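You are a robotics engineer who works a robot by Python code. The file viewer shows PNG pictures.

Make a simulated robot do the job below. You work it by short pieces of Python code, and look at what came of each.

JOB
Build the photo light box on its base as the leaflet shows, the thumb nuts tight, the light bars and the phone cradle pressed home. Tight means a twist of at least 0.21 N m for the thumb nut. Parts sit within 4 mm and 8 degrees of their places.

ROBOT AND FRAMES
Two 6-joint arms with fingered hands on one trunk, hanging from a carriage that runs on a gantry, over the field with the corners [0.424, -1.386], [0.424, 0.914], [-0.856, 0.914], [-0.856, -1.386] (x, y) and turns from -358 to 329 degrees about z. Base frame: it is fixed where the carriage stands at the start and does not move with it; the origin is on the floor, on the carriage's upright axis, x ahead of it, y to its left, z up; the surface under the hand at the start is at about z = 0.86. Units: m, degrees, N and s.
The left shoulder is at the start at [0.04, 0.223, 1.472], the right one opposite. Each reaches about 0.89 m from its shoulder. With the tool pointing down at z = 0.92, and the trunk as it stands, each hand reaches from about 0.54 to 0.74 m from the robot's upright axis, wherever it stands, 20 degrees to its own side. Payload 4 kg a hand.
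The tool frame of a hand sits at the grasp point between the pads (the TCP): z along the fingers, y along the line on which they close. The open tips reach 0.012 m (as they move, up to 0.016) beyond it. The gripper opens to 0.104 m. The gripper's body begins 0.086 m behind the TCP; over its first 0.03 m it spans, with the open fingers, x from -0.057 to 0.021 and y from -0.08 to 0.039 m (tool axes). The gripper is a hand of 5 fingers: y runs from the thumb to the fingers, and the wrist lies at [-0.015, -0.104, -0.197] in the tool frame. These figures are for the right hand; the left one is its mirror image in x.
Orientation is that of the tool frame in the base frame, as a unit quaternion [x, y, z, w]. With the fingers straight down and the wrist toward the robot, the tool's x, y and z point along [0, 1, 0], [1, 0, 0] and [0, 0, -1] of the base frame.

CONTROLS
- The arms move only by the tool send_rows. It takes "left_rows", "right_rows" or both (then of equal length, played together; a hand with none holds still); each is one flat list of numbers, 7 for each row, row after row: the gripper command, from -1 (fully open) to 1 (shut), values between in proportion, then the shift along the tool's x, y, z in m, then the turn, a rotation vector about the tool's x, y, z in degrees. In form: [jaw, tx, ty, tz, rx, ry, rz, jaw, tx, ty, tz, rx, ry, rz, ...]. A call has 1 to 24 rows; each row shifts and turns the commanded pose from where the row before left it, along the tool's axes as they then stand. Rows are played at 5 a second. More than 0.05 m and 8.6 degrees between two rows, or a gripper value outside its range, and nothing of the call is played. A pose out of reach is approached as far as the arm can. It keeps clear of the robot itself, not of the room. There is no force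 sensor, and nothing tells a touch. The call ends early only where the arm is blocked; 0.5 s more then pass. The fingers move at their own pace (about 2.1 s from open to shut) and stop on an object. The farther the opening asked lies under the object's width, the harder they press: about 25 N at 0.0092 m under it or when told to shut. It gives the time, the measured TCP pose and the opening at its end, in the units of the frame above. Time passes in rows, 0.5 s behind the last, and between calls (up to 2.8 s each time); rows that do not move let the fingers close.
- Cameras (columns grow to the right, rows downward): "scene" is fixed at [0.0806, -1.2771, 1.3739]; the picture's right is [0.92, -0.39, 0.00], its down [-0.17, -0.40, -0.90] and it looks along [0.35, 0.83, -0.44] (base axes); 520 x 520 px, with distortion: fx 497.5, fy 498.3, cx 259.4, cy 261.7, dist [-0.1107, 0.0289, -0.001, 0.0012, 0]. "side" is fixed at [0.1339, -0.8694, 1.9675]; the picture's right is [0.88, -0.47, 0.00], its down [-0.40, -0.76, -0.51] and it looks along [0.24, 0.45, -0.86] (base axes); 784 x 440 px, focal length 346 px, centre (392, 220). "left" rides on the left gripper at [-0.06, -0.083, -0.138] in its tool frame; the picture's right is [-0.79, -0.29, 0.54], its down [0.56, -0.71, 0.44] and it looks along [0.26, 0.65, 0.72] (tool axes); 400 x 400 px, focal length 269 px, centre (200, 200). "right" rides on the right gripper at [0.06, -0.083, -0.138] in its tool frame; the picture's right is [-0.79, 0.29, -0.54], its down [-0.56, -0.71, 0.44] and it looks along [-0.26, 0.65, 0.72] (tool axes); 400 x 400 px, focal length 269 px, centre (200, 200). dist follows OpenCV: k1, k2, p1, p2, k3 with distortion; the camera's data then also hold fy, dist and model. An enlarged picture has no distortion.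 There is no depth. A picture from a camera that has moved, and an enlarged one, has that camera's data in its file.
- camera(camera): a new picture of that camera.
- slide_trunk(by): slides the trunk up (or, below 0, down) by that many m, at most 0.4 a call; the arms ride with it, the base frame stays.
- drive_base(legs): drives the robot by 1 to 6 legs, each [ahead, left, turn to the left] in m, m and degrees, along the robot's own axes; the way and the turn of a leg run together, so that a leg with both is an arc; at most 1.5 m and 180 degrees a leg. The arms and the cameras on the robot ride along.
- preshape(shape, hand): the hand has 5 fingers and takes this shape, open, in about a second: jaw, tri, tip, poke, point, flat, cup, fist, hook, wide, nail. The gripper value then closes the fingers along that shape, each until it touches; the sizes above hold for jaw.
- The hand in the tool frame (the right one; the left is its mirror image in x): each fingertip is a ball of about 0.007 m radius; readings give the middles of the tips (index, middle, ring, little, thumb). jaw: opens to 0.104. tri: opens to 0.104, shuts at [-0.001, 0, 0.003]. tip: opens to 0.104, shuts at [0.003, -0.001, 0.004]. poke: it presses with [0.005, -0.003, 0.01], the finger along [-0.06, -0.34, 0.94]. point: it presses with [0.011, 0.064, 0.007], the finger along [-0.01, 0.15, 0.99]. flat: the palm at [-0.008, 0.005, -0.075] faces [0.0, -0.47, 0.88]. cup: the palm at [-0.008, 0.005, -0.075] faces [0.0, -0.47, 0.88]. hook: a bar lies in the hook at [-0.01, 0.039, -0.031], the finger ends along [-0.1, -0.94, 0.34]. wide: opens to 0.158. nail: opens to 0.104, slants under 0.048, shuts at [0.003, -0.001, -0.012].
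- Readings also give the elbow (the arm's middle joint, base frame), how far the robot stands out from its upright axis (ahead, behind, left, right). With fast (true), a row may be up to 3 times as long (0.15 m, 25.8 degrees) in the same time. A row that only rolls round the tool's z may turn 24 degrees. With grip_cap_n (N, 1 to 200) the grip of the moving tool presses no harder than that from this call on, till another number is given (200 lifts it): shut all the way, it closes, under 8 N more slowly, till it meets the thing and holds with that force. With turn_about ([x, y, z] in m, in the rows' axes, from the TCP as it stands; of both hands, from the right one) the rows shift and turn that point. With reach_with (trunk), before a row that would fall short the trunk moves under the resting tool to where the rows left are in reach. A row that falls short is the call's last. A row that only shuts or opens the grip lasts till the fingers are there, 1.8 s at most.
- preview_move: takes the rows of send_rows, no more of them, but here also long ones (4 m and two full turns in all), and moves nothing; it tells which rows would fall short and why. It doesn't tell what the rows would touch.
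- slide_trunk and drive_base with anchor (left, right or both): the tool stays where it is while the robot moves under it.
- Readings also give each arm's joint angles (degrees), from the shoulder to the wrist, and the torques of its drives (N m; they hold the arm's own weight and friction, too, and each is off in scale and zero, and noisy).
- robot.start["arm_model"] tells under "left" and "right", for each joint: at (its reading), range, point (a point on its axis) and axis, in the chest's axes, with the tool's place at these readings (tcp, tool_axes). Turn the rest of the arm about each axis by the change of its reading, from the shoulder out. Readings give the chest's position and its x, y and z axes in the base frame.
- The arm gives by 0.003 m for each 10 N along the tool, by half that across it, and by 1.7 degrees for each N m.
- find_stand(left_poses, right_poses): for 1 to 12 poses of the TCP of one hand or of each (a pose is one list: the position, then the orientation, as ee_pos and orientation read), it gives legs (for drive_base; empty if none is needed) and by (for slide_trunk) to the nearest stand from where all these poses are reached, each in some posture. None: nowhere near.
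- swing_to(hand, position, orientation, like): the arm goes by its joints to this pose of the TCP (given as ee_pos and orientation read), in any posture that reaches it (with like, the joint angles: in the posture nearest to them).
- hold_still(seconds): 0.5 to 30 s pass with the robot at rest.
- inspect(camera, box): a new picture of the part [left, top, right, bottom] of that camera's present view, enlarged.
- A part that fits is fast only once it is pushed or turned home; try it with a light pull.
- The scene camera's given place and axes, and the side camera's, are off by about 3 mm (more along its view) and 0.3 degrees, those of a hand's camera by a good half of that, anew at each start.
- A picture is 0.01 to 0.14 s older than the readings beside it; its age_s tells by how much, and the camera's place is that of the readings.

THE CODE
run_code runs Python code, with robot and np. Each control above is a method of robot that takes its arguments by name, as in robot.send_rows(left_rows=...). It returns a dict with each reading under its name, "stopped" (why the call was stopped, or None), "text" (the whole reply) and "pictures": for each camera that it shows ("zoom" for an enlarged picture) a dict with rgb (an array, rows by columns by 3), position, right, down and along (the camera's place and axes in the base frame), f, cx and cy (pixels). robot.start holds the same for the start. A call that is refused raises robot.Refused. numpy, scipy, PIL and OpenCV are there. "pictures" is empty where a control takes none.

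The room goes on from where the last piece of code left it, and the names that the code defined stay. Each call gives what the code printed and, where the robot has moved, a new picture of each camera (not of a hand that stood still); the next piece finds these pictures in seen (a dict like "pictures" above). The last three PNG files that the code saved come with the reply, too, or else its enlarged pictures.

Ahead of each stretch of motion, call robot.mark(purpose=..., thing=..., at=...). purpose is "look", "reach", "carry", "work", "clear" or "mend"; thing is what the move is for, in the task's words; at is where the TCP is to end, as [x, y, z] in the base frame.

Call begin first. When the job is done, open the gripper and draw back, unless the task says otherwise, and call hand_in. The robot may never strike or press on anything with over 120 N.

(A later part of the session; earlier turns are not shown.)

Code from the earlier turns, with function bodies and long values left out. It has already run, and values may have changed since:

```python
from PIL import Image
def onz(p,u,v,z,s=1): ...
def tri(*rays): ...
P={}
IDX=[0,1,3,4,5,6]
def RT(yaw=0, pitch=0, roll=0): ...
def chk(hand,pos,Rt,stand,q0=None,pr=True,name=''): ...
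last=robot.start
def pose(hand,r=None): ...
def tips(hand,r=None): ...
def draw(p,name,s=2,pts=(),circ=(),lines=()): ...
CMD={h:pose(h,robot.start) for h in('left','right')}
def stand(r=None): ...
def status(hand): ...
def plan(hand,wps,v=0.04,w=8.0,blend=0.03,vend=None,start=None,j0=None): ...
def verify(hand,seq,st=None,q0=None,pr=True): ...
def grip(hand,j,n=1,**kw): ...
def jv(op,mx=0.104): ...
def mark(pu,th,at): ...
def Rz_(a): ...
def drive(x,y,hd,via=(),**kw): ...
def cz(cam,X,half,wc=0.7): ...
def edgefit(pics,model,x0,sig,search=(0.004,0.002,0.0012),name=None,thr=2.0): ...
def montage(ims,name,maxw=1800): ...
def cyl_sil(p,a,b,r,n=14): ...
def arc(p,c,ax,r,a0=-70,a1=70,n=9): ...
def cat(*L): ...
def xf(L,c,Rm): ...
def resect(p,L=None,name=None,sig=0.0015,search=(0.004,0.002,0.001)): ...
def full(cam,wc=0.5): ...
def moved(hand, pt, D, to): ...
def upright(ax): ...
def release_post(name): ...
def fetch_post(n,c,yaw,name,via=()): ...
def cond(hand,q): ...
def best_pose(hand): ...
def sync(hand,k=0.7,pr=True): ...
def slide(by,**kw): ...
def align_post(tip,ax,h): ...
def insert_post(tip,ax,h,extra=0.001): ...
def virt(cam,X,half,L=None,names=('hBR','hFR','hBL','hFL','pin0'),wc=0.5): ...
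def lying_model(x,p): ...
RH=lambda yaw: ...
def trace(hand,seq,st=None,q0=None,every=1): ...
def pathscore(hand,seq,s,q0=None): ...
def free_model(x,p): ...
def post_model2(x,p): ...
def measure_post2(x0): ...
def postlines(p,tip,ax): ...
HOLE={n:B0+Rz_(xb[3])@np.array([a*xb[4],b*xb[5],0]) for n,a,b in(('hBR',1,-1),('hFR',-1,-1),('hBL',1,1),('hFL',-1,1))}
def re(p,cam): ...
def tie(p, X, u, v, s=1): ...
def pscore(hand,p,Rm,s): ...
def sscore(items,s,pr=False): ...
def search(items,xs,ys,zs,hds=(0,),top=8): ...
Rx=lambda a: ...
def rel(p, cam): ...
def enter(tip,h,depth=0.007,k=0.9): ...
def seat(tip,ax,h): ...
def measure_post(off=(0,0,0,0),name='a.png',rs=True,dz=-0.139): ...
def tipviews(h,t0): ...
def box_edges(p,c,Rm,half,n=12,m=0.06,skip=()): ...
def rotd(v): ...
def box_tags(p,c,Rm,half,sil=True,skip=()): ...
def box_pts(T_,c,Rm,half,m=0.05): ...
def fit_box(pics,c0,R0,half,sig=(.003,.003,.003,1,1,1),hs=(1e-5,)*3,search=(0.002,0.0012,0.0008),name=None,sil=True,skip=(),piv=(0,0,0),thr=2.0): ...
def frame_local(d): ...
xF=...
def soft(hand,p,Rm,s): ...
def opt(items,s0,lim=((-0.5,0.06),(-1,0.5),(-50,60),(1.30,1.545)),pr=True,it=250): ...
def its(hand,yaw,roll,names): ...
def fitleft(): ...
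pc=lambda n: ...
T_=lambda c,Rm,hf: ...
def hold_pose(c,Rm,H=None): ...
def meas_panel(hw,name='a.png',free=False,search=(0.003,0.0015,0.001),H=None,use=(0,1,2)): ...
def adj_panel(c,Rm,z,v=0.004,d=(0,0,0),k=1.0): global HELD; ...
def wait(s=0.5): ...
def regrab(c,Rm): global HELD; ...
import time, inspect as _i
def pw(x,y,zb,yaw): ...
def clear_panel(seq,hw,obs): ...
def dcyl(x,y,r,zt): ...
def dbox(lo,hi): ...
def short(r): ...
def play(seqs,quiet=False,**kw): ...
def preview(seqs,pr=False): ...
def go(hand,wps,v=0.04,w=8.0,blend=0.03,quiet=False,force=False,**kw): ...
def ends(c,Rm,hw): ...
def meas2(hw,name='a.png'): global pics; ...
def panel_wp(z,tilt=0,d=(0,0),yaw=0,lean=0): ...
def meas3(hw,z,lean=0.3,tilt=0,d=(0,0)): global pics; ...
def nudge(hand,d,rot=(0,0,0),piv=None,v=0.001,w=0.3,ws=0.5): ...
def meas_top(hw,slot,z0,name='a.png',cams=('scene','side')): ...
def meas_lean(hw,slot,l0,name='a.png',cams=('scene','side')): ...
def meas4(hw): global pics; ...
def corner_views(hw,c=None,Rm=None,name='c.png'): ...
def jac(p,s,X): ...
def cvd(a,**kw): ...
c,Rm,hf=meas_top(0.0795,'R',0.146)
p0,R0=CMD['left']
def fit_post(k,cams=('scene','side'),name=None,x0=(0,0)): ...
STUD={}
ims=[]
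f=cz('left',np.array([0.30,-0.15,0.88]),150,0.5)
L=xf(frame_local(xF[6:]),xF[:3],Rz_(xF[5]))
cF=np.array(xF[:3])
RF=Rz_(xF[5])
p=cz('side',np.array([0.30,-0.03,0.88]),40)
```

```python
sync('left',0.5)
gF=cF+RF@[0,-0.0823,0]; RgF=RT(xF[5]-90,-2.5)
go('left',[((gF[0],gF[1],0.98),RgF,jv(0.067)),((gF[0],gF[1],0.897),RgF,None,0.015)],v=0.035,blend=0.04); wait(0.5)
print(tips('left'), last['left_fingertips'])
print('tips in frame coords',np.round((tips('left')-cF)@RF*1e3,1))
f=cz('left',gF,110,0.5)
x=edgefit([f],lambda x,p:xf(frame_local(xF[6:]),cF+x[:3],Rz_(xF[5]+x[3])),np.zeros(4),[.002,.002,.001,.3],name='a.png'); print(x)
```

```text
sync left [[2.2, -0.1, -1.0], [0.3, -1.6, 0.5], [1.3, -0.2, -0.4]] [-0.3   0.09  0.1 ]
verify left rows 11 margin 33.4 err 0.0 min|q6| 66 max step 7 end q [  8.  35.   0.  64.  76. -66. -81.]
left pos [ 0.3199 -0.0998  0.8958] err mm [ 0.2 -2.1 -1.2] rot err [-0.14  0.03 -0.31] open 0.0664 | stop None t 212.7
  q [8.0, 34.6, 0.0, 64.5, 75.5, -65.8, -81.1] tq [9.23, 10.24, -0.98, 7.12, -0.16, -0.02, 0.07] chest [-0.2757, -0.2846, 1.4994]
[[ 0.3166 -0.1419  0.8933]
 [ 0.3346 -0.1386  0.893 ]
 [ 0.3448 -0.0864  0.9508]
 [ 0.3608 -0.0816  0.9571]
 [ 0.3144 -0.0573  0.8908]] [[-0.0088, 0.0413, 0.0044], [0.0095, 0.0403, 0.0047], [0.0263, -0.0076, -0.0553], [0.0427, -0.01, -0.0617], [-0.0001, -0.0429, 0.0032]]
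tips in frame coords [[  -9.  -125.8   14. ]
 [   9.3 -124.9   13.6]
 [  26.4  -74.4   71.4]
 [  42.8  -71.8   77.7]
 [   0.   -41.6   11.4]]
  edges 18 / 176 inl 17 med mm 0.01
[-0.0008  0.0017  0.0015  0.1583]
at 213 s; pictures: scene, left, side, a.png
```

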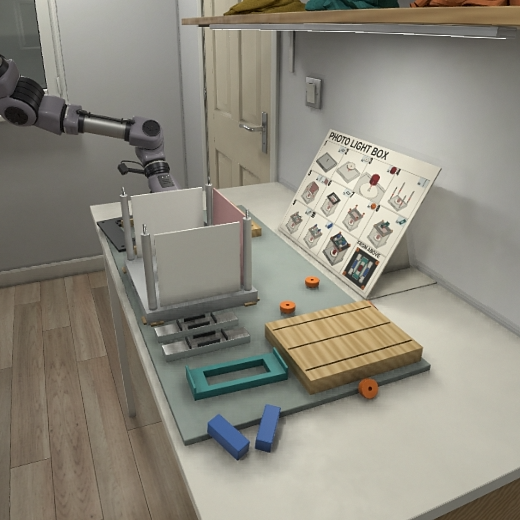

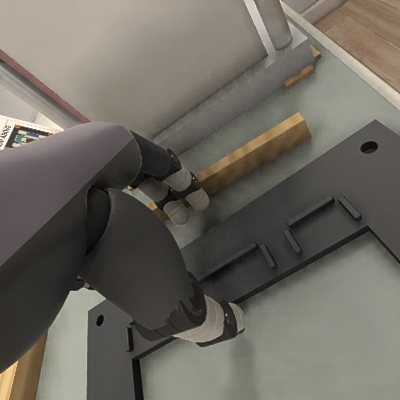

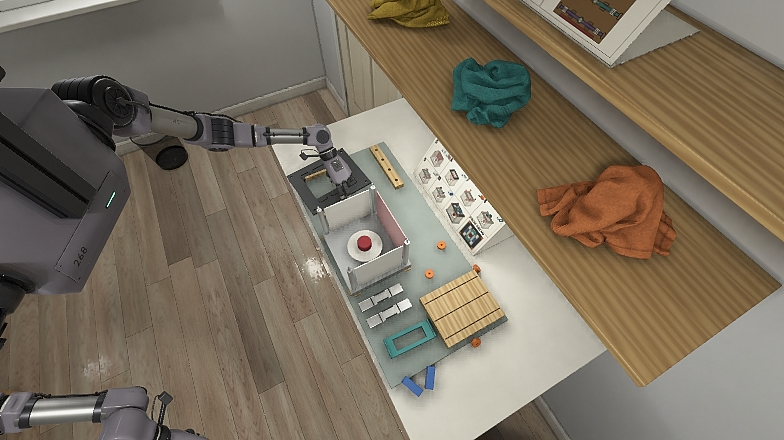

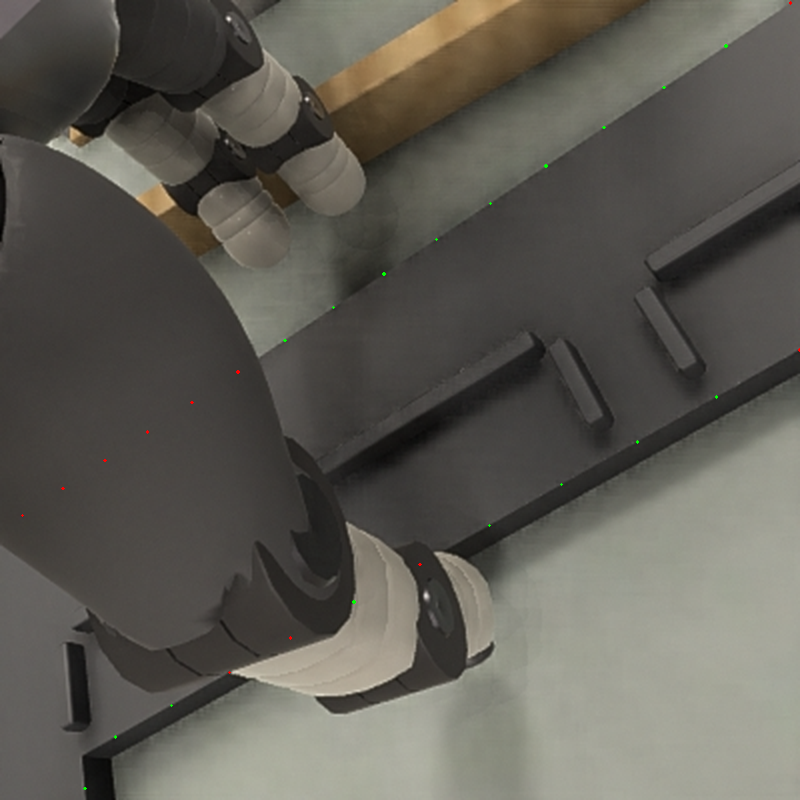

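```python
f=cz('left',gF,200,0.5)
x=edgefit([f],lambda x,p:xf(frame_local(xF[6:]),cF+x[:3],Rz_(xF[5]+x[3])),np.zeros(4),[.002,.002,.002,.3]); print(x)
tq0=np.array(last['left_joint torques'])
go('left',[((gF[0]-0.0005,gF[1]+0.002,0.8835),RgF,jv(0.064))],v=0.004,quiet=True); status('left')
print(np.array(last['left_joint torques'])-tq0, last['left_fingertips'])
print('tips in frame coords',np.round((tips('left')-cF)@RF*1e3,1))
f=cz('left',gF,90,0.5); draw(f,'a.png',2)
```

```text
edges 61 / 176 inl 57 med mm 0.08
[-0.0007  0.0016  0.0011  0.215 ]
left pos [ 0.3209 -0.097   0.8873] err mm [ 1.7 -1.3  3.8] rot err [ 0.2   0.06 -0.08] open 0.0631 | stop None t 214.6
  q [9.9, 33.5, 0.0, 60.3, 75.0, -65.6, -83.8] tq [7.83, 9.44, -0.82, 6.2, -0.35, 0.18, -0.03] chest [-0.2755, -0.2846, 1.4994]
[-1.71 -0.55 -0.13 -0.99 -0.26  0.25 -0.08] [[-0.0086, 0.0391, 0.0042], [0.0095, 0.0403, 0.0047], [0.0263, -0.0076, -0.0553], [0.0427, -0.01, -0.0617], [-0.0009, -0.0395, 0.0025]]
tips in frame coords [[  -7.4 -121.     5.3]
 [  10.7 -122.3    4.8]
 [  27.6  -72.    62.9]
 [  44.   -69.4   69.1]
 [   0.4  -42.4    3.8]]
at 215 s; pictures: scene, left, side, a.png
```

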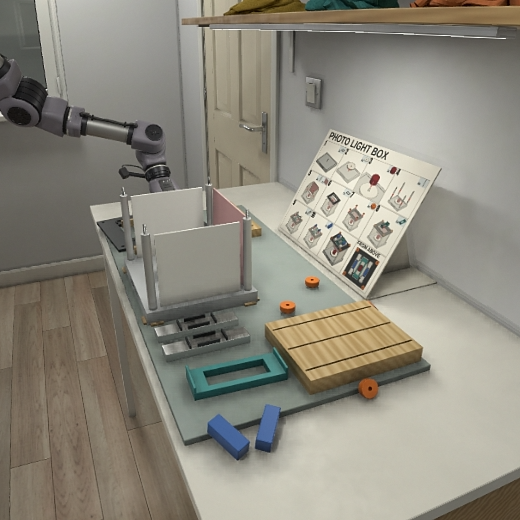

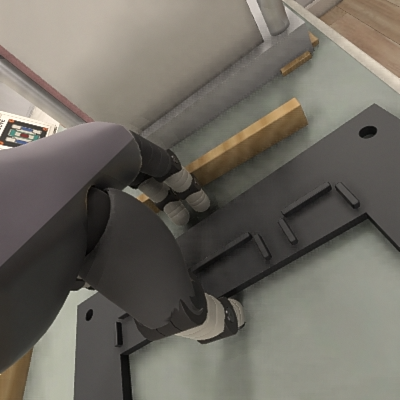

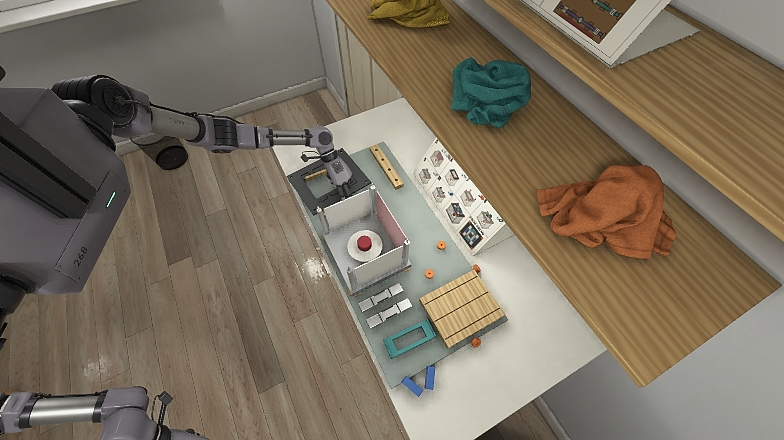

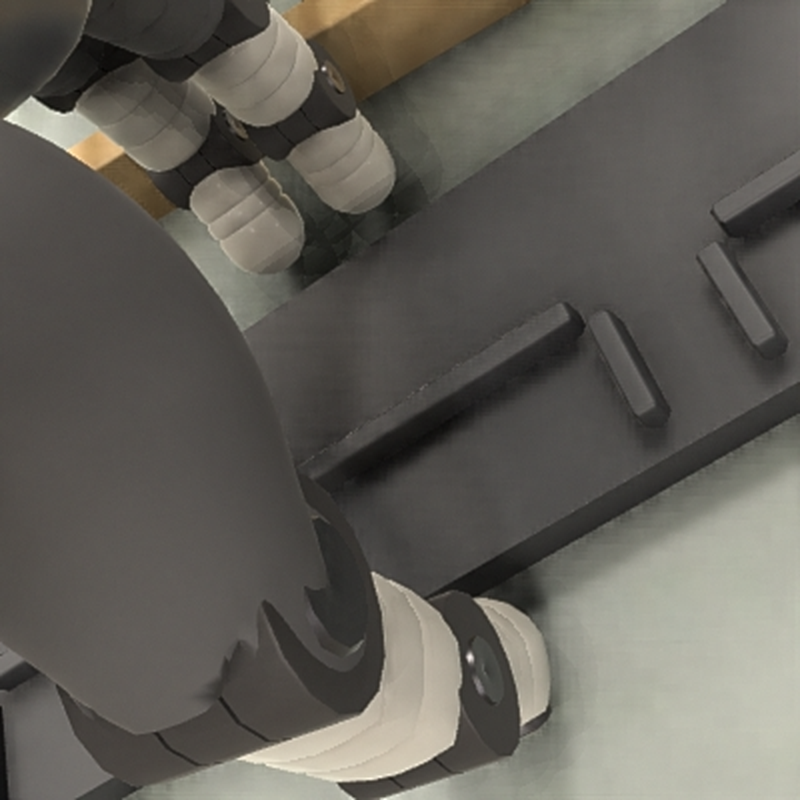

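```python
def frame_in_tool(c0,R0,name=None,search=(0.004,0.002,0.001)):
    f=cz('left',CMD['left'][0],200,1.0)
    x=edgefit([f],lambda x,p:xf(frame_local(xF[6:]),c0+x[:3],rotd(x[3:])@R0),np.zeros(6),[.003,.003,.003,.7,.7,.7],name=name,search=search)
    c=c0+x[:3]; Rm=rotd(x[3:])@R0; p_,R_=CMD['left']
    T=p_+np.array(last['left_fingertips'])@R_.T
    print('fit',np.round(x[:3]*1e3,1),np.round(x[3:],2)); print('tips in frame coords',np.round((T-c)@Rm*1e3,1)[[0,1,4]].tolist())
    return c,Rm
c,Rm=frame_in_tool(cF,RF,'a.png'); print(best_pose('left')[2])
```

```text
edges 59 / 176 inl 58 med mm 0.06
fit [-2.3  2.  -0.9] [-0.44 -0.04  0.18]
tips in frame coords [[-7.1, -121.8, 1.6], [11.0, -123.1, 1.2], [0.8, -43.2, 0.5]]
[[ 0.3209 -0.097   0.8873]
 [ 0.3199 -0.0979  0.8861]
 [ 0.3206 -0.0967  0.8853]]
at 215 s; pictures: a.png
```

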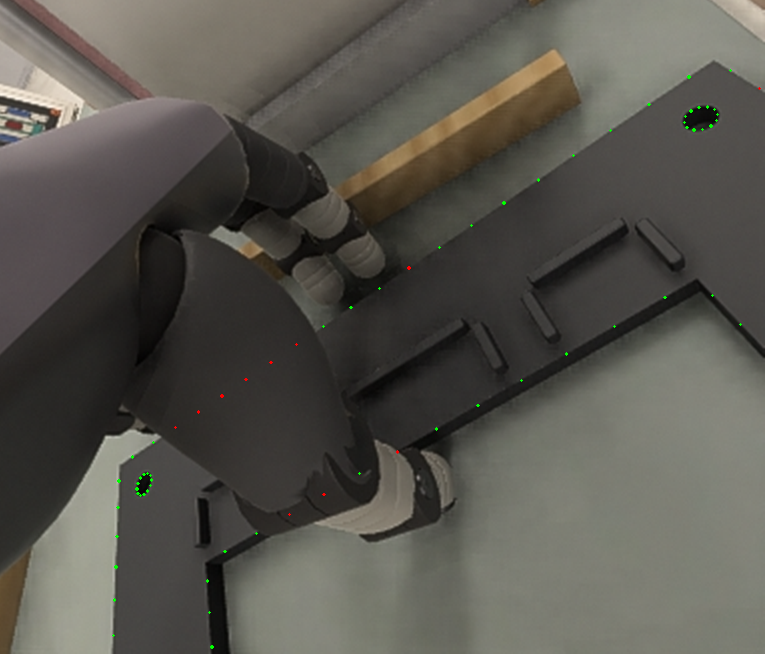

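```python
grip('left',jv(0.040),2,grip_cap_n=200); print(last['left_fingertips'])
c1,R1=frame_in_tool(c,Rm)
mark('carry','top frame',(0.385,-0.361,1.058))
p0,R0=CMD['left']
go('left',[(p0+[0,-0.002,0.016],R0)],v=0.004,quiet=True); status('left'); print(last['left_fingertips'])
p=cz('side',np.array([0.30,-0.03,0.88]),40); draw(p,'b.png',1.5,pts=L[0][::2])
```

```text
left pos [ 0.3227 -0.0962  0.8884] err mm [ 3.5 -0.5  4.9] rot err [ 0.32 -0.05 -0.08] open 0.0389 | stop None t 216.1
  q [9.6, 33.8, 0.0, 61.1, 74.9, -65.7, -83.2] tq [6.38, 7.53, -0.73, 3.53, -0.44, 0.29, -0.19] chest [-0.2734, -0.2835, 1.4991]
[[-0.0082, 0.0257, 0.0039], [0.0105, 0.0294, 0.0037], [0.0262, -0.0072, -0.0623], [0.0423, -0.0088, -0.0669], [-0.0002, -0.0264, 0.0014]]
  edges 62 / 176 inl 61 med mm 0.06
fit [-0.8 -0.7 -3.6] [-0.09  0.16  0.21]
tips in frame coords [[-6.2, -107.9, 4.9], [12.4, -111.7, 5.3], [2.1, -55.8, 5.6]]
left pos [ 0.3198 -0.0986  0.8985] err mm [ 0.6 -0.9 -1. ] rot err [-0.02 -0.07 -0.19] open 0.0387 | stop None t 217.7
  q [7.7, 34.8, 0.0, 65.2, 75.5, -65.9, -80.5] tq [8.96, 9.69, -0.97, 7.48, -0.15, -0.04, 0.06] chest [-0.2738, -0.2837, 1.499]
[[-0.0082, 0.0271, 0.0044], [0.0096, 0.0269, 0.0039], [0.0262, -0.007, -0.0557], [0.0416, -0.0088, -0.0612], [0.0006, -0.0282, 0.0038]]
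at 218 s; pictures: scene, left, side, b.png
```

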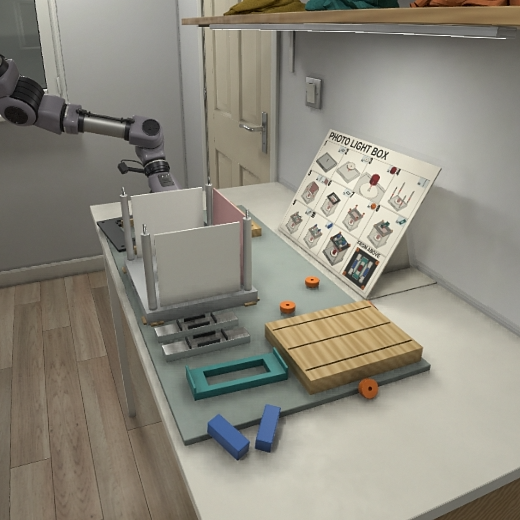

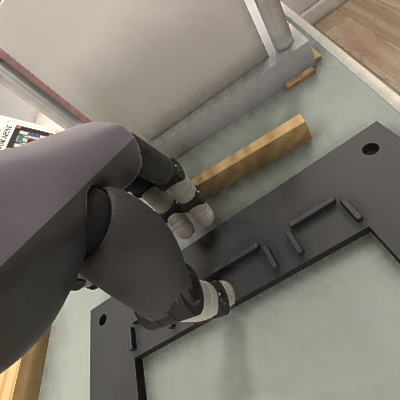

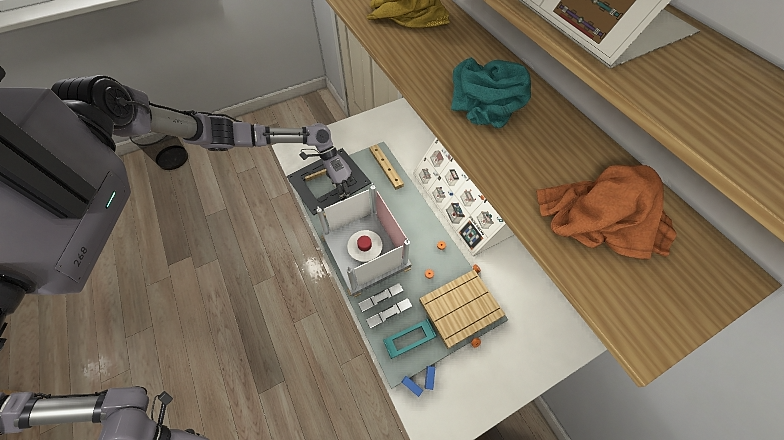

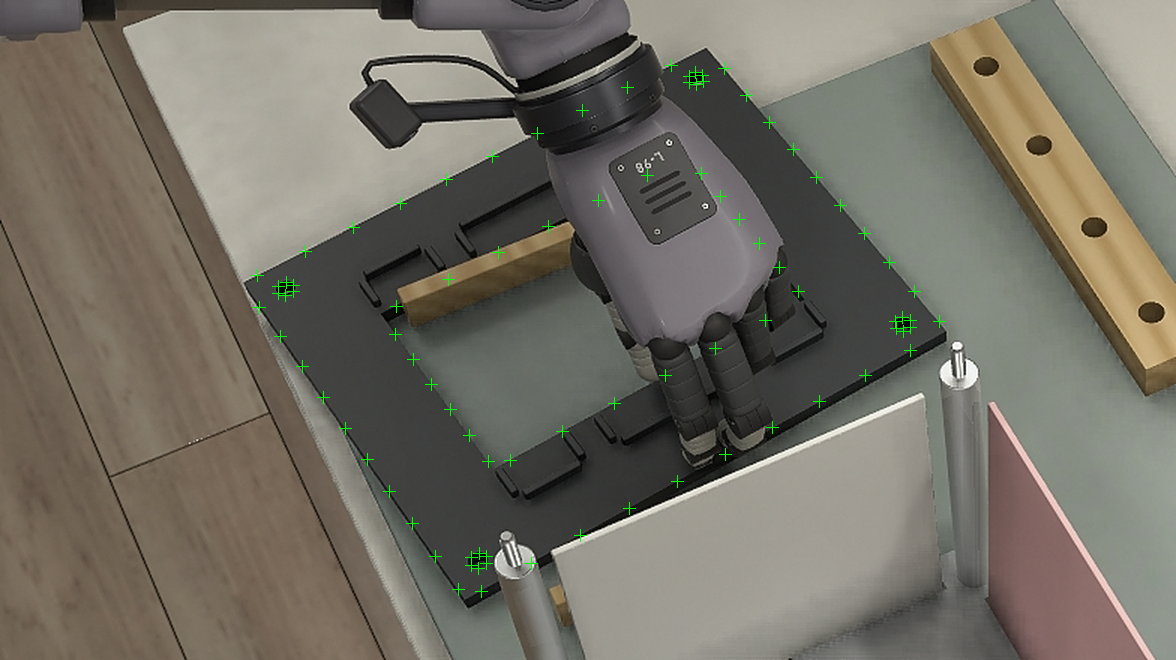

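```python
p=cz('side',np.array([0.33,0.04,0.88]),42); im=draw(p,'a.png',2)
ps=cz('scene',np.array([0.50,0.08,0.87]),50); draw(ps,'b.png',2)
P['sF']=p; P['cF']=ps
```

```text
at 218 s; pictures: a.png, b.png
```

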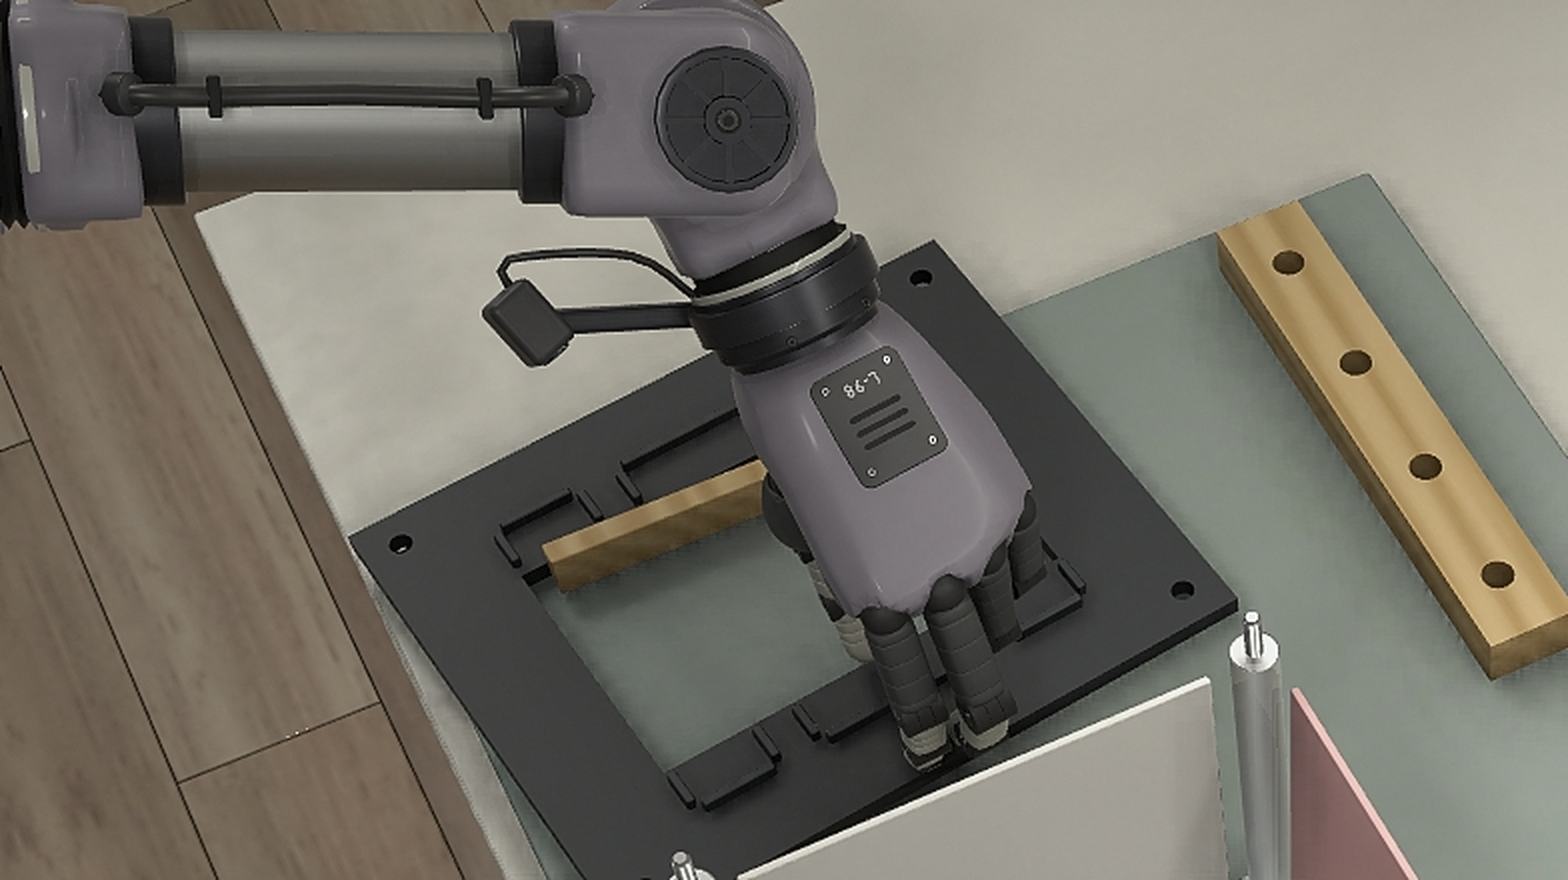

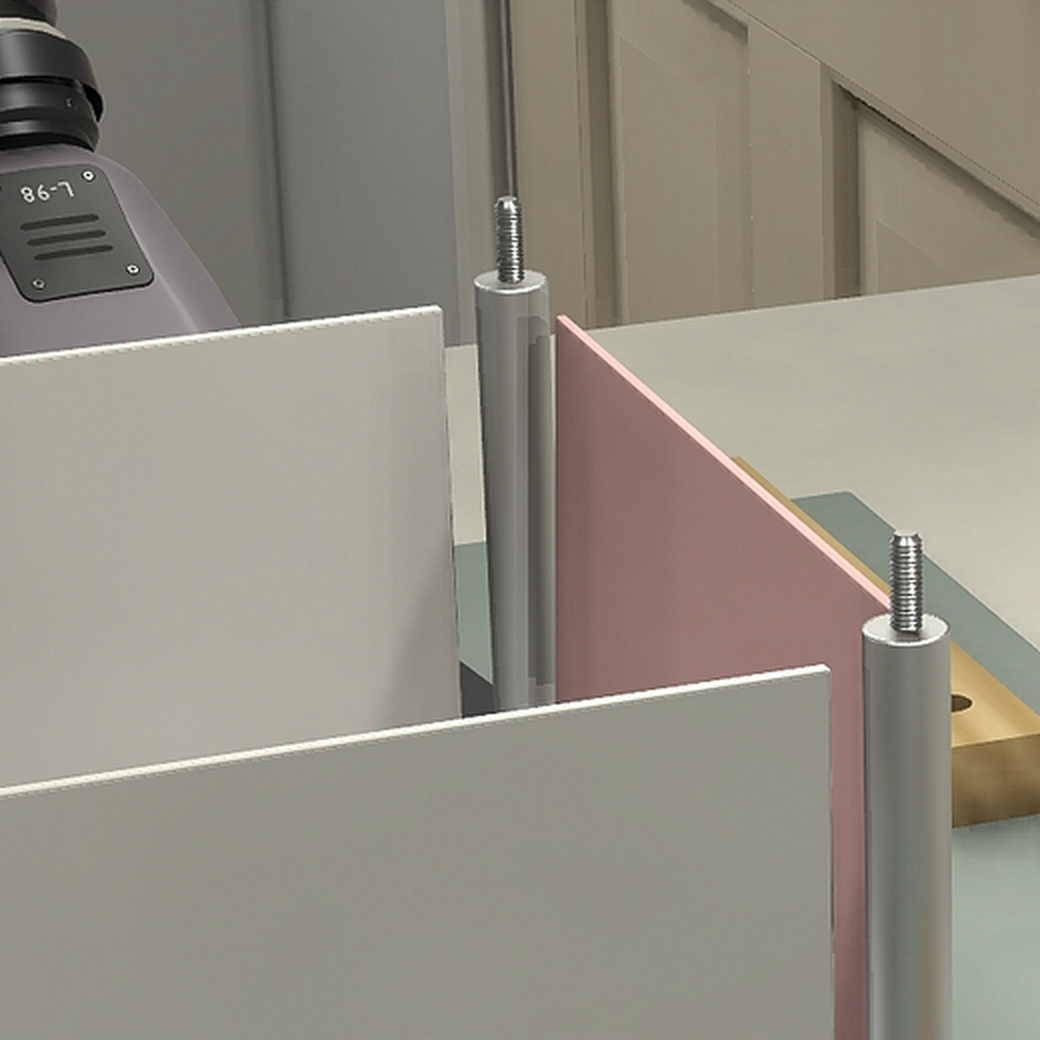

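```python
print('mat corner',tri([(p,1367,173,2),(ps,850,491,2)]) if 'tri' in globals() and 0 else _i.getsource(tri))
for nm,uv,z in [('mat corner',(1367,173),0.871),('mat edge',(1003,315),0.871),('table corner',(196,214),0.862),('rail bottom near',(560,592),0.871),('rail top near',(551,563),0.889),('rail top far',(541,546),0.889),('rail top near2',(765,478),0.889),('rail top far2',(760,460),0.889),('rail bottom2',(765,515),0.871)]:
    print(nm,np.round(onz(p,*uv,z,2),4))
print('scene mat corner',onz(ps,850,491,0.871,2),onz(ps,456,545,0.871,2))
x=edgefit([p],lambda x,p:xf(frame_local(xF[6:]),cF+[x[0],x[1],0],Rz_(xF[5]+x[2])),np.zeros(3),[.002,.002,.5]); print(x)
```

```text
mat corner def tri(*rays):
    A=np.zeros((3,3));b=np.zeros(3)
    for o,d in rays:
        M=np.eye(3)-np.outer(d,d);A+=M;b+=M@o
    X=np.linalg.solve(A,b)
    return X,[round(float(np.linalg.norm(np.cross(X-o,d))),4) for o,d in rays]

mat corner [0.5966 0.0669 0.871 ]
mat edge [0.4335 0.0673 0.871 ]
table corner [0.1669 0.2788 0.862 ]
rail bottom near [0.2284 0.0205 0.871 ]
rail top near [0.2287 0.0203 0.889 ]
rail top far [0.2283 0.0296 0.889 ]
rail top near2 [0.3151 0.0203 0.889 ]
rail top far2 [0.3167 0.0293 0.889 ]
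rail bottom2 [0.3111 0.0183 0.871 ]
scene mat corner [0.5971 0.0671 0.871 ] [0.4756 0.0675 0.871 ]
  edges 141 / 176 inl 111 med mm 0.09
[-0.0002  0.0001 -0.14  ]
at 218 s; pictures: none, as the robot has not moved
```

```python
cF=cF+[-0.0002,0.0001,0]; yF=7.39; RF=Rz_(yF)
cF2=cF+RF@[0,0.0565,0]; g2=cF2+RF@[0,0.0823,0]; print(cF2,g2)
items=[('left',(g2[0],g2[1],0.877),RT(yF-90)),('left',(g2[0],g2[1]-0.03,1.10),RT(yF-90)),('left',(0.25,-0.15,1.11),RT(-45)),('left',(0.2207,-0.361,1.10),RT(0)),('left',(0.2207,-0.361,1.055),RT(0))]
for h,p_,Rm in items: chk(h,p_,Rm,stand())
for s0 in [(-0.35,-0.2,-35,1.498),(-0.35,-0.4,-10,1.498),(-0.3,-0.1,-50,1.498)]:
    s=opt(items,s0,lim=((-0.6,-0.05),(-1,0.5),(-70,60),(1.498,1.498)))
    for h,p_,Rm in items: chk(h,p_,Rm,s)
```

```text
[0.3015 0.0401 0.8794] [0.2909 0.1217 0.8794]
          l e=0.435 mg=  35 [   8   47   37   96  -76 -110] elbow [0.1  0.04 1.29] wr [0.28 0.21 1.07]
          l e=0.426 mg=  25 [-33  91  83 139 -45 -90] elbow [0.1  0.15 1.52] wr [0.31 0.16 1.29]
          l e=0.000 mg=  14 [-25  57 130  37 -54  21] elbow [-0.03  0.17  1.32] wr [ 0.19 -0.07  1.31]
          l e=0.177 mg=  -9 [  3 -32 109 -46 -74  19] elbow [-0.18 -0.29  1.21] wr [ 0.12 -0.35  1.3 ]
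          l e=0.113 mg=  -6 [  1 -29 103 -44 -68  24] elbow [-0.18 -0.27  1.2 ] wr [ 0.12 -0.35  1.25]
0.1 [ -0.4    0.04 -49.06   1.5 ]
          l e=0.000 mg=  39 [ 14  41  41  84 -57 -86] elbow [0.02 0.24 1.25] wr [0.29 0.23 1.07]
          l e=0.000 mg=  48 [-18  78  94 103 -43 -44] elbow [0.05 0.37 1.42] wr [0.29 0.2  1.3 ]
          l e=0.000 mg=  36 [ 19  15  97  12 -79   6] elbow [-0.05  0.11  1.19] wr [ 0.19 -0.07  1.31]
          l e=0.000 mg=  10 [ 51 -13  35 -42 -69  67] elbow [-0.08 -0.1   1.31] wr [ 0.12 -0.35  1.3 ]
          l e=0.000 mg=  11 [ 53 -12  22 -44 -61  75] elbow [-0.07 -0.11  1.32] wr [ 0.12 -0.35  1.25]
0.1 [ -0.4    0.04 -49.09   1.5 ]
          l e=0.000 mg=  40 [ 13  41  42  85 -57 -85] elbow [0.02 0.24 1.25] wr [0.29 0.23 1.07]
          l e=0.000 mg=  47 [-19  79  94 103 -42 -44] elbow [0.05 0.37 1.42] wr [0.29 0.2  1.3 ]
          l e=0.000 mg=  36 [ 19  15  98  12 -79   6] elbow [-0.05  0.12  1.19] wr [ 0.19 -0.07  1.31]
          l e=0.000 mg=  10 [ 51 -13  35 -42 -70  67] elbow [-0.08 -0.1   1.31] wr [ 0.12 -0.35  1.3 ]
          l e=0.000 mg=  11 [ 53 -12  22 -44 -61  75] elbow [-0.07 -0.11  1.32] wr [ 0.12 -0.35  1.25]
-0.01 [ -0.33  -0.08 -49.08   1.5 ]
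          l e=0.000 mg=  51 [-15  52  57 110 -50 -92] elbow [0.05 0.23 1.29] wr [0.29 0.23 1.07]
          l e=1.721 mg=  -0 [-35  97  91 164 -17 -93] elbow [0.16 0.2  1.53] wr [0.33 0.08 1.29]
          l e=0.000 mg=  20 [-10  38 124  24 -73  25] elbow [0.01 0.19 1.23] wr [ 0.19 -0.07  1.31]
          l e=0.000 mg=   7 [ 23 -16  83 -43 -83  48] elbow [-0.11 -0.15  1.21] wr [ 0.12 -0.35  1.3 ]
          l e=0.000 mg=   8 [ 21 -15  78 -43 -77  53] elbow [-0.11 -0.13  1.2 ] wr [ 0.12 -0.35  1.25]
at 218 s; pictures: none, as the robot has not moved
```

```python
seq=plan('left',[((0.31,-0.04,0.92),RT(yF-90)),((g2[0],g2[1],0.92),RT(yF-90)),((g2[0],g2[1],0.877),RT(yF-90)),((g2[0],g2[1],0.95),RT(yF-90)),((g2[0]+0.01,g2[1]-0.08,1.10),RT(yF-80))],v=0.04)
verify('left',seq); r=preview({'left':seq},True)
q=np.array(last['left_joint angles'])
for p_,R,j in seq:
    q,e,mg=chk('left',p_,R,stand(),q,pr=False); print(np.round(p_,3),np.round(q[IDX]).astype(int),round(e,3),round(cond('left',q),2))
```

```text
verify left rows 14 margin -61.7 err 1.234 min|q6| 51 max step 43 end q [ 108.   62.    0.  -60.   26.  -51. -121.]
left hand would fall short: row 7, 13, 14 (row 7: the arm is stretched; short by 0.011 m and 0.0 degrees; the last pose is in reach with the trunk moved by -0.45 m; with reach_with the robot looks for a place from which the rows are in reach)
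left fingertips at the last pose, as now bent (base frame): [[0.302, 0.013, 1.095], [0.319, 0.018, 1.095], [0.324, 0.055, 1.154], [0.339, 0.062, 1.161], [0.293, 0.067, 1.096]]
[ 0.316 -0.08   0.906] [  5  37  67  77 -66 -80] 0.0 0.24
[ 0.311 -0.045  0.917] [  2  42  70  81 -66 -80] 0.0 0.24
[ 0.306 -0.009  0.92 ] [  0  46  67  86 -65 -83] 0.0 0.22
[0.302 0.028 0.92 ] [ -1  48  63  91 -66 -89] 0.0 0.2
[0.298 0.065 0.92 ] [  0  51  56  95 -68 -96] 0.0 0.17
[0.293 0.102 0.92 ] [   3   52   46   97  -72 -103] 0.0 0.12
[0.291 0.122 0.896] [  32   46    3   82  -79 -128] 0.173 0.1
[0.291 0.122 0.915] [  29   48    9   84  -78 -124] 0.0 0.07
[0.291 0.117 0.952] [  47   50  -11   72  -78 -133] 0.263 0.16
[0.293 0.103 0.986] [  62   53  -25   62  -74 -136] 0.549 0.2
[0.295 0.085 1.018] [  75   55  -37   53  -68 -135] 0.775 0.22
[0.298 0.068 1.051] [  88   58  -46   43  -61 -132] 0.969 0.22
[0.3   0.05  1.084] [ 102   61  -55   32  -55 -126] 1.148 0.2
[0.301 0.042 1.1  ] [ 108   62  -60   26  -51 -121] 1.234 0.18
at 218 s; pictures: scene, side
```

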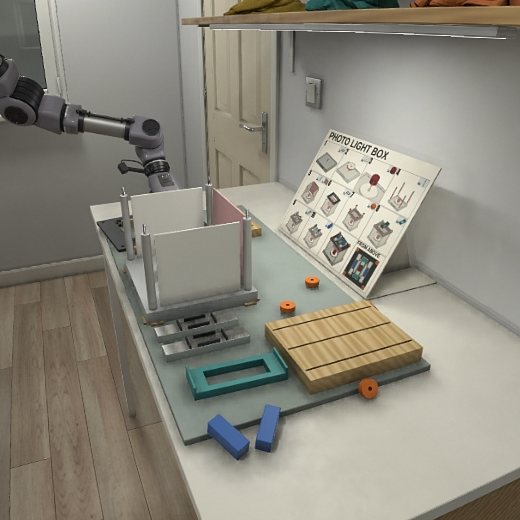

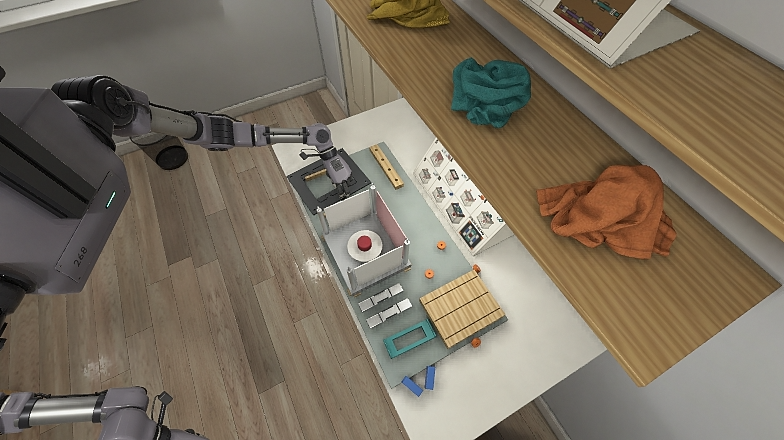

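```python
gF=cF+RF@[0,-0.0823,0]; Rp_=RT(yF-90,0)
a0=np.array([gF[0],gF[1]+0.0015,0.8868]); dS=RF@[0,0.057,0]
mark('mend','top frame',a0+dS)
go('left',[(a0+[0,0,0.011],Rp_,jv(0.064),0.0015),(a0,Rp_,None,0.005)],w=1.0,blend=0.001,quiet=True); status('left'); print(last['left_fingertips'])
c,Rm=frame_in_tool(cF,RF,'a.png')
```

```text
left pos [ 0.3205 -0.0963  0.8866] err mm [ 1.2 -0.2 -0.2] rot err [-0.34 -0.02 -0.05] open 0.0644 | stop None t 219.1
  q [9.3, 33.1, 0.0, 62.3, 71.9, -65.9, -81.3] tq [10.58, 9.67, -1.09, 6.71, -0.03, 0.01, -0.04] chest [-0.2738, -0.2837, 1.499]
[[-0.009, 0.039, 0.0039], [0.0098, 0.0387, 0.0039], [0.0262, -0.007, -0.0557], [0.0416, -0.0088, -0.0612], [0.0001, -0.0407, 0.0025]]
  edges 61 / 176 inl 59 med mm 0.07
fit [-1.2  1.1  1.8] [0.01 0.13 0.15]
tips in frame coords [[-8.0, -121.0, 1.7], [10.8, -120.7, 1.8], [1.3, -41.3, 3.1]]
at 219 s; pictures: scene, left, side, a.png
```

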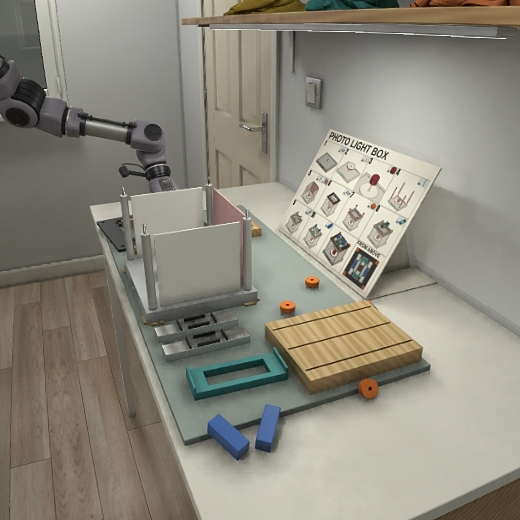

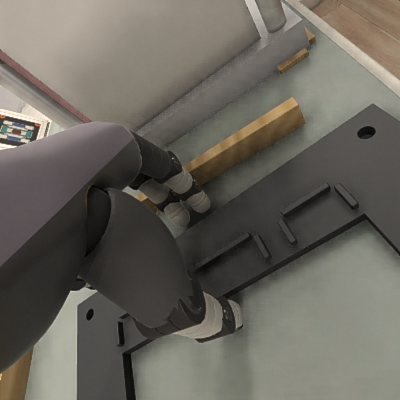

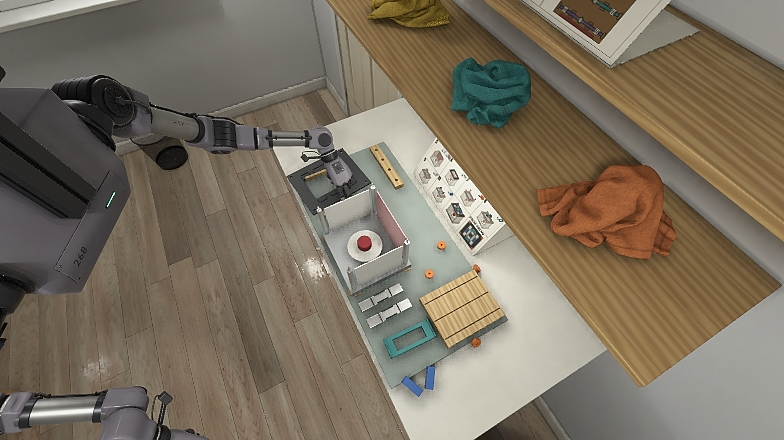

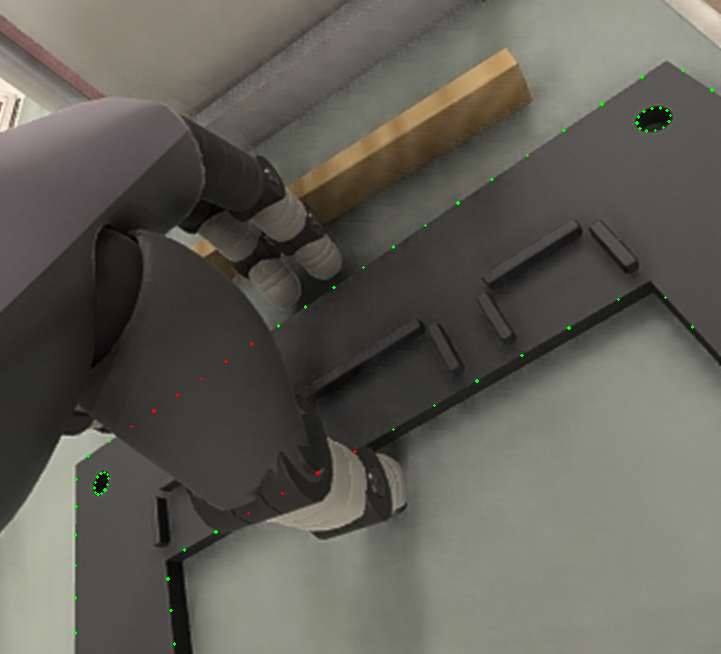

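```python
a1=a0+[-0.001,0,-0.0008]
go('left',[(a1+RF@[0,0.002,0],Rp_,jv(0.057),0.002),(a1+RF@[0,0.0585,0],Rp_,None,0.008)],blend=0.001,quiet=True); status('left'); print(last['left_fingertips'])
p=cz('side',np.array([0.31,0.04,0.88]),42)
L=xf(frame_local(xF[6:]),cF2,RF); draw(p,'a.png',2,pts=L[0][::2])
```

```text
left pos [ 0.3086 -0.0379  0.8851] err mm [-2.2  0.2 -0.9] rot err [-0.46 -0.03  0.06] open 0.0581 | stop None t 221.6
  q [6.3, 38.8, 0.0, 59.3, 80.2, -65.8, -87.3] tq [8.06, 11.73, -0.55, 5.12, -0.28, -0.17, 0.02] chest [-0.2738, -0.2838, 1.499]
[[-0.0088, 0.0357, 0.0047], [0.0097, 0.0361, 0.0036], [0.0262, -0.007, -0.0557], [0.0424, -0.01, -0.0627], [0.0002, -0.0364, 0.0031]]
at 222 s; pictures: scene, left, side, a.png
```

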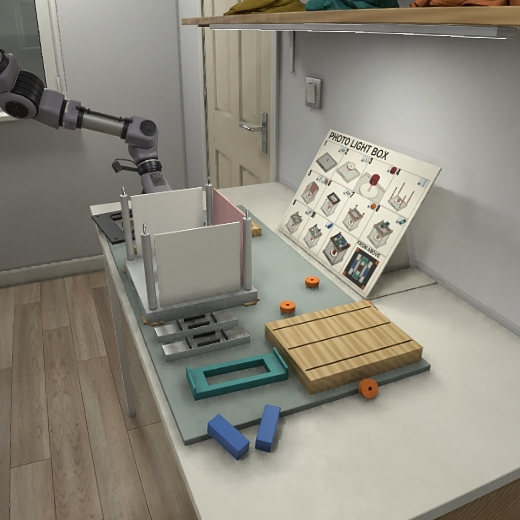

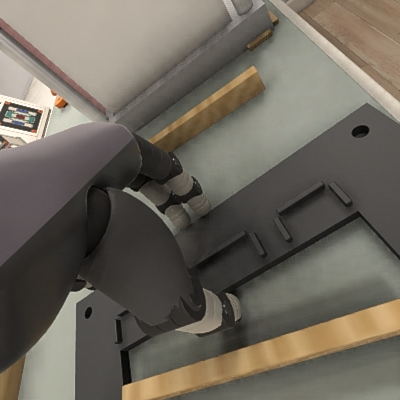

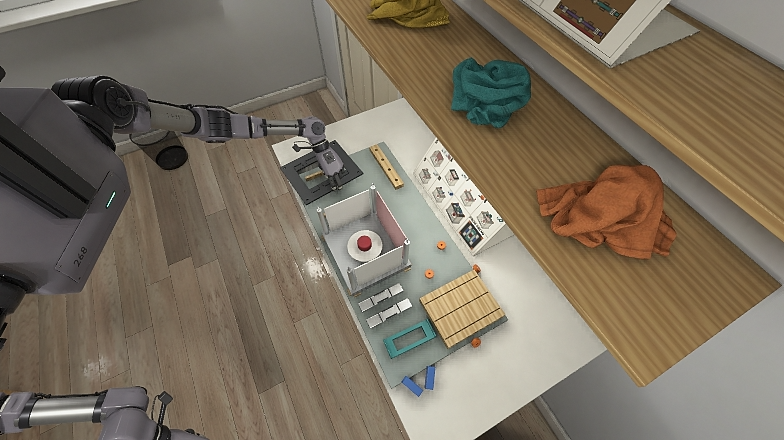

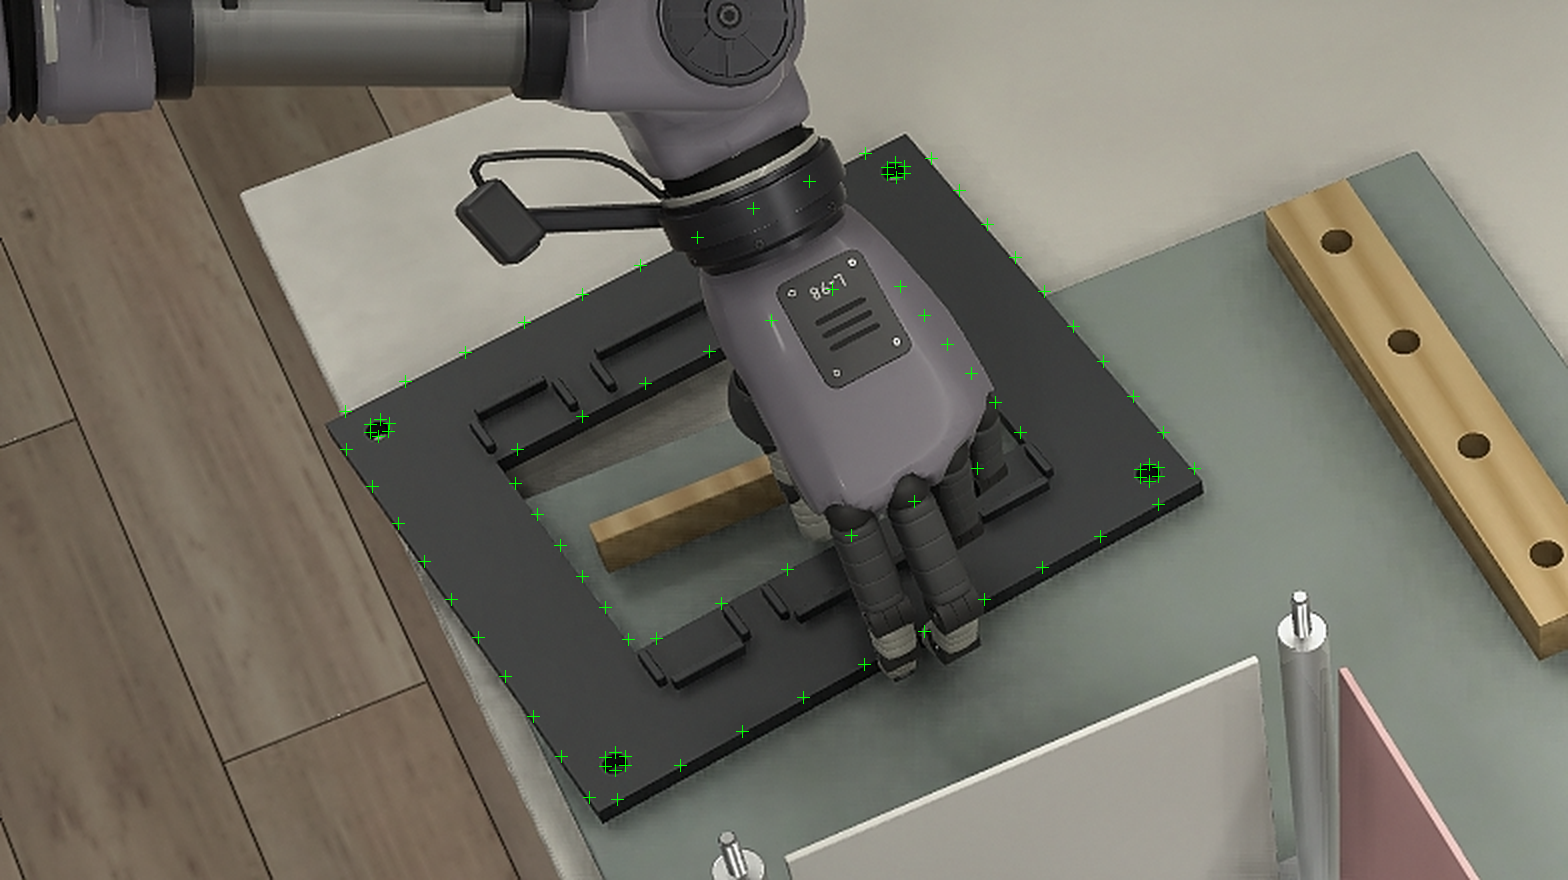

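```python
x=edgefit([p],lambda x,p:xf(frame_local(xF[6:]),cF2+[x[0],x[1],0],Rz_(yF+x[2])),np.zeros(3),[.002,.002,.5]); print(x)
cF2=cF2+[x[0],x[1],0]; yF2=yF+x[2]; RF2=Rz_(yF2); g2=cF2+RF2@[0,0.0823,0]; print(cF2,yF2,g2)
items=[('left',(g2[0],g2[1],0.877),RT(yF2-90)),('left',(g2[0],g2[1],0.95),RT(yF2-90)),('left',(g2[0]+0.01,g2[1]-0.03,1.05),RT(yF2-85)),('left',(g2[0],g2[1]-0.08,1.11),RT(-55))]
for s in [(-0.30,-0.08,-29.5,1.499),(-0.28,-0.06,-29.5,1.499),(-0.31,-0.03,-35,1.499),(-0.27,-0.1,-25,1.499)]:
    print(s)
    for h,p_,Rm in items: chk(h,p_,Rm,s)
itemsP=[('left',(0.2207,-0.361,1.11),RT(0)),('left',(0.2207,-0.361,1.055),RT(0))]
for s in [(-0.36,-0.66,0,1.499),(-0.30,-0.70,10,1.499),(-0.40,-0.6,-10,1.499),(-0.25,-0.75,25,1.499)]:
    print(s)
    for h,p_,Rm in itemsP: q,e,mg=chk(h,p_,Rm,s); print('   cond',round(cond(h,q),2))
```

```text
edges 161 / 176 inl 130 med mm 0.08
[-0.001  -0.0006  0.1878]
[0.3005 0.0395 0.8794] 7.5777781470860495 [0.2897 0.1211 0.8794]
(-0.3, -0.08, -29.5, 1.499)
          l e=0.000 mg=  50 [  9  34  60  73 -65 -84] elbow [0.   0.22 1.22] wr [0.29 0.23 1.07]
          l e=0.000 mg=  48 [  1  41  80  76 -67 -69] elbow [-0.01  0.28  1.24] wr [0.29 0.23 1.15]
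          l e=0.000 mg=  46 [ -2  50  98  76 -66 -46] elbow [-0.01  0.31  1.28] wr [0.29 0.2  1.25]
          l e=0.000 mg=  28 [ -5  48 116  53 -66  -6] elbow [-0.02  0.31  1.26] wr [0.24 0.14 1.31]
(-0.28, -0.06, -29.5, 1.499)
          l e=0.000 mg=  51 [  4  32  68  71 -64 -78] elbow [0.   0.25 1.21] wr [0.29 0.23 1.07]
          l e=0.000 mg=  50 [ -3  40  86  73 -65 -65] elbow [-0.01  0.3   1.24] wr [0.29 0.23 1.15]
          l e=0.000 mg=  40 [ -5  49 104  72 -65 -42] elbow [0.   0.33 1.27] wr [0.29 0.2  1.25]
          l e=0.000 mg=  24 [ -6  43 120  48 -69  -5] elbow [-0.02  0.31  1.24] wr [0.24 0.14 1.31]
(-0.31, -0.03, -35, 1.499)
          l e=0.000 mg=  55 [  4  35  65  74 -60 -77] elbow [0.01 0.26 1.22] wr [0.29 0.23 1.07]
          l e=0.000 mg=  54 [ -4  43  84  76 -61 -63] elbow [-0.    0.32  1.25] wr [0.29 0.23 1.15]
          l e=0.000 mg=  43 [ -7  53 101  75 -60 -40] elbow [0.01 0.35 1.29] wr [0.29 0.2  1.25]
          l e=0.000 mg=  26 [ -8  48 118  49 -64   1] elbow [-0.    0.34  1.27] wr [0.24 0.14 1.31]
(-0.27, -0.1, -25, 1.499)
          l e=0.000 mg=  48 [  8  31  64  70 -67 -84] elbow [-0.    0.22  1.21] wr [0.29 0.23 1.07]
          l e=0.000 mg=  45 [  1  39  83  74 -70 -70] elbow [-0.02  0.27  1.23] wr [0.29 0.23 1.15]
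          l e=0.000 mg=  43 [ -2  47 101  74 -70 -47] elbow [-0.01  0.3   1.26] wr [0.29 0.2  1.25]
          l e=0.000 mg=  25 [ -4  43 119  51 -70 -10] elbow [-0.03  0.29  1.24] wr [0.24 0.14 1.31]
(-0.36, -0.66, 0, 1.499)
          l e=0.000 mg=  28 [ 21   5  97   5 -81   1] elbow [-0.17 -0.41  1.19] wr [ 0.12 -0.35  1.31]
   cond 0.44
          l e=0.000 mg=  27 [ 18   4  91   4 -72   0] elbow [-0.19 -0.41  1.18] wr [ 0.12 -0.35  1.25]
   cond 0.46
(-0.3, -0.7, 10, 1.499)
          l e=0.000 mg=  21 [ 20  -2 100   4 -83  -9] elbow [-0.15 -0.46  1.19] wr [ 0.12 -0.35  1.31]
   cond 0.43
          l e=0.000 mg=  22 [ 17  -1  94   5 -74 -10] elbow [-0.17 -0.46  1.18] wr [ 0.12 -0.35  1.25]
   cond 0.46
(-0.4, -0.6, -10, 1.499)
          l e=0.000 mg=  33 [ 19  10  98   3 -81  10] elbow [-0.18 -0.35  1.19] wr [ 0.12 -0.35  1.31]
   cond 0.43
          l e=0.000 mg=  32 [ 16   9  92   2 -71  10] elbow [-0.19 -0.36  1.18] wr [ 0.12 -0.35  1.25]
   cond 0.45
(-0.25, -0.75, 25, 1.499)
          l e=0.000 mg=  11 [ 25 -12  93   3 -84 -23] elbow [-0.13 -0.52  1.21] wr [ 0.12 -0.35  1.31]
   cond 0.46
          l e=0.000 mg=  12 [ 22 -11  87   5 -75 -24] elbow [-0.14 -0.52  1.2 ] wr [ 0.12 -0.35  1.25]
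   cond 0.47
at 222 s; pictures: none, as the robot has not moved
```

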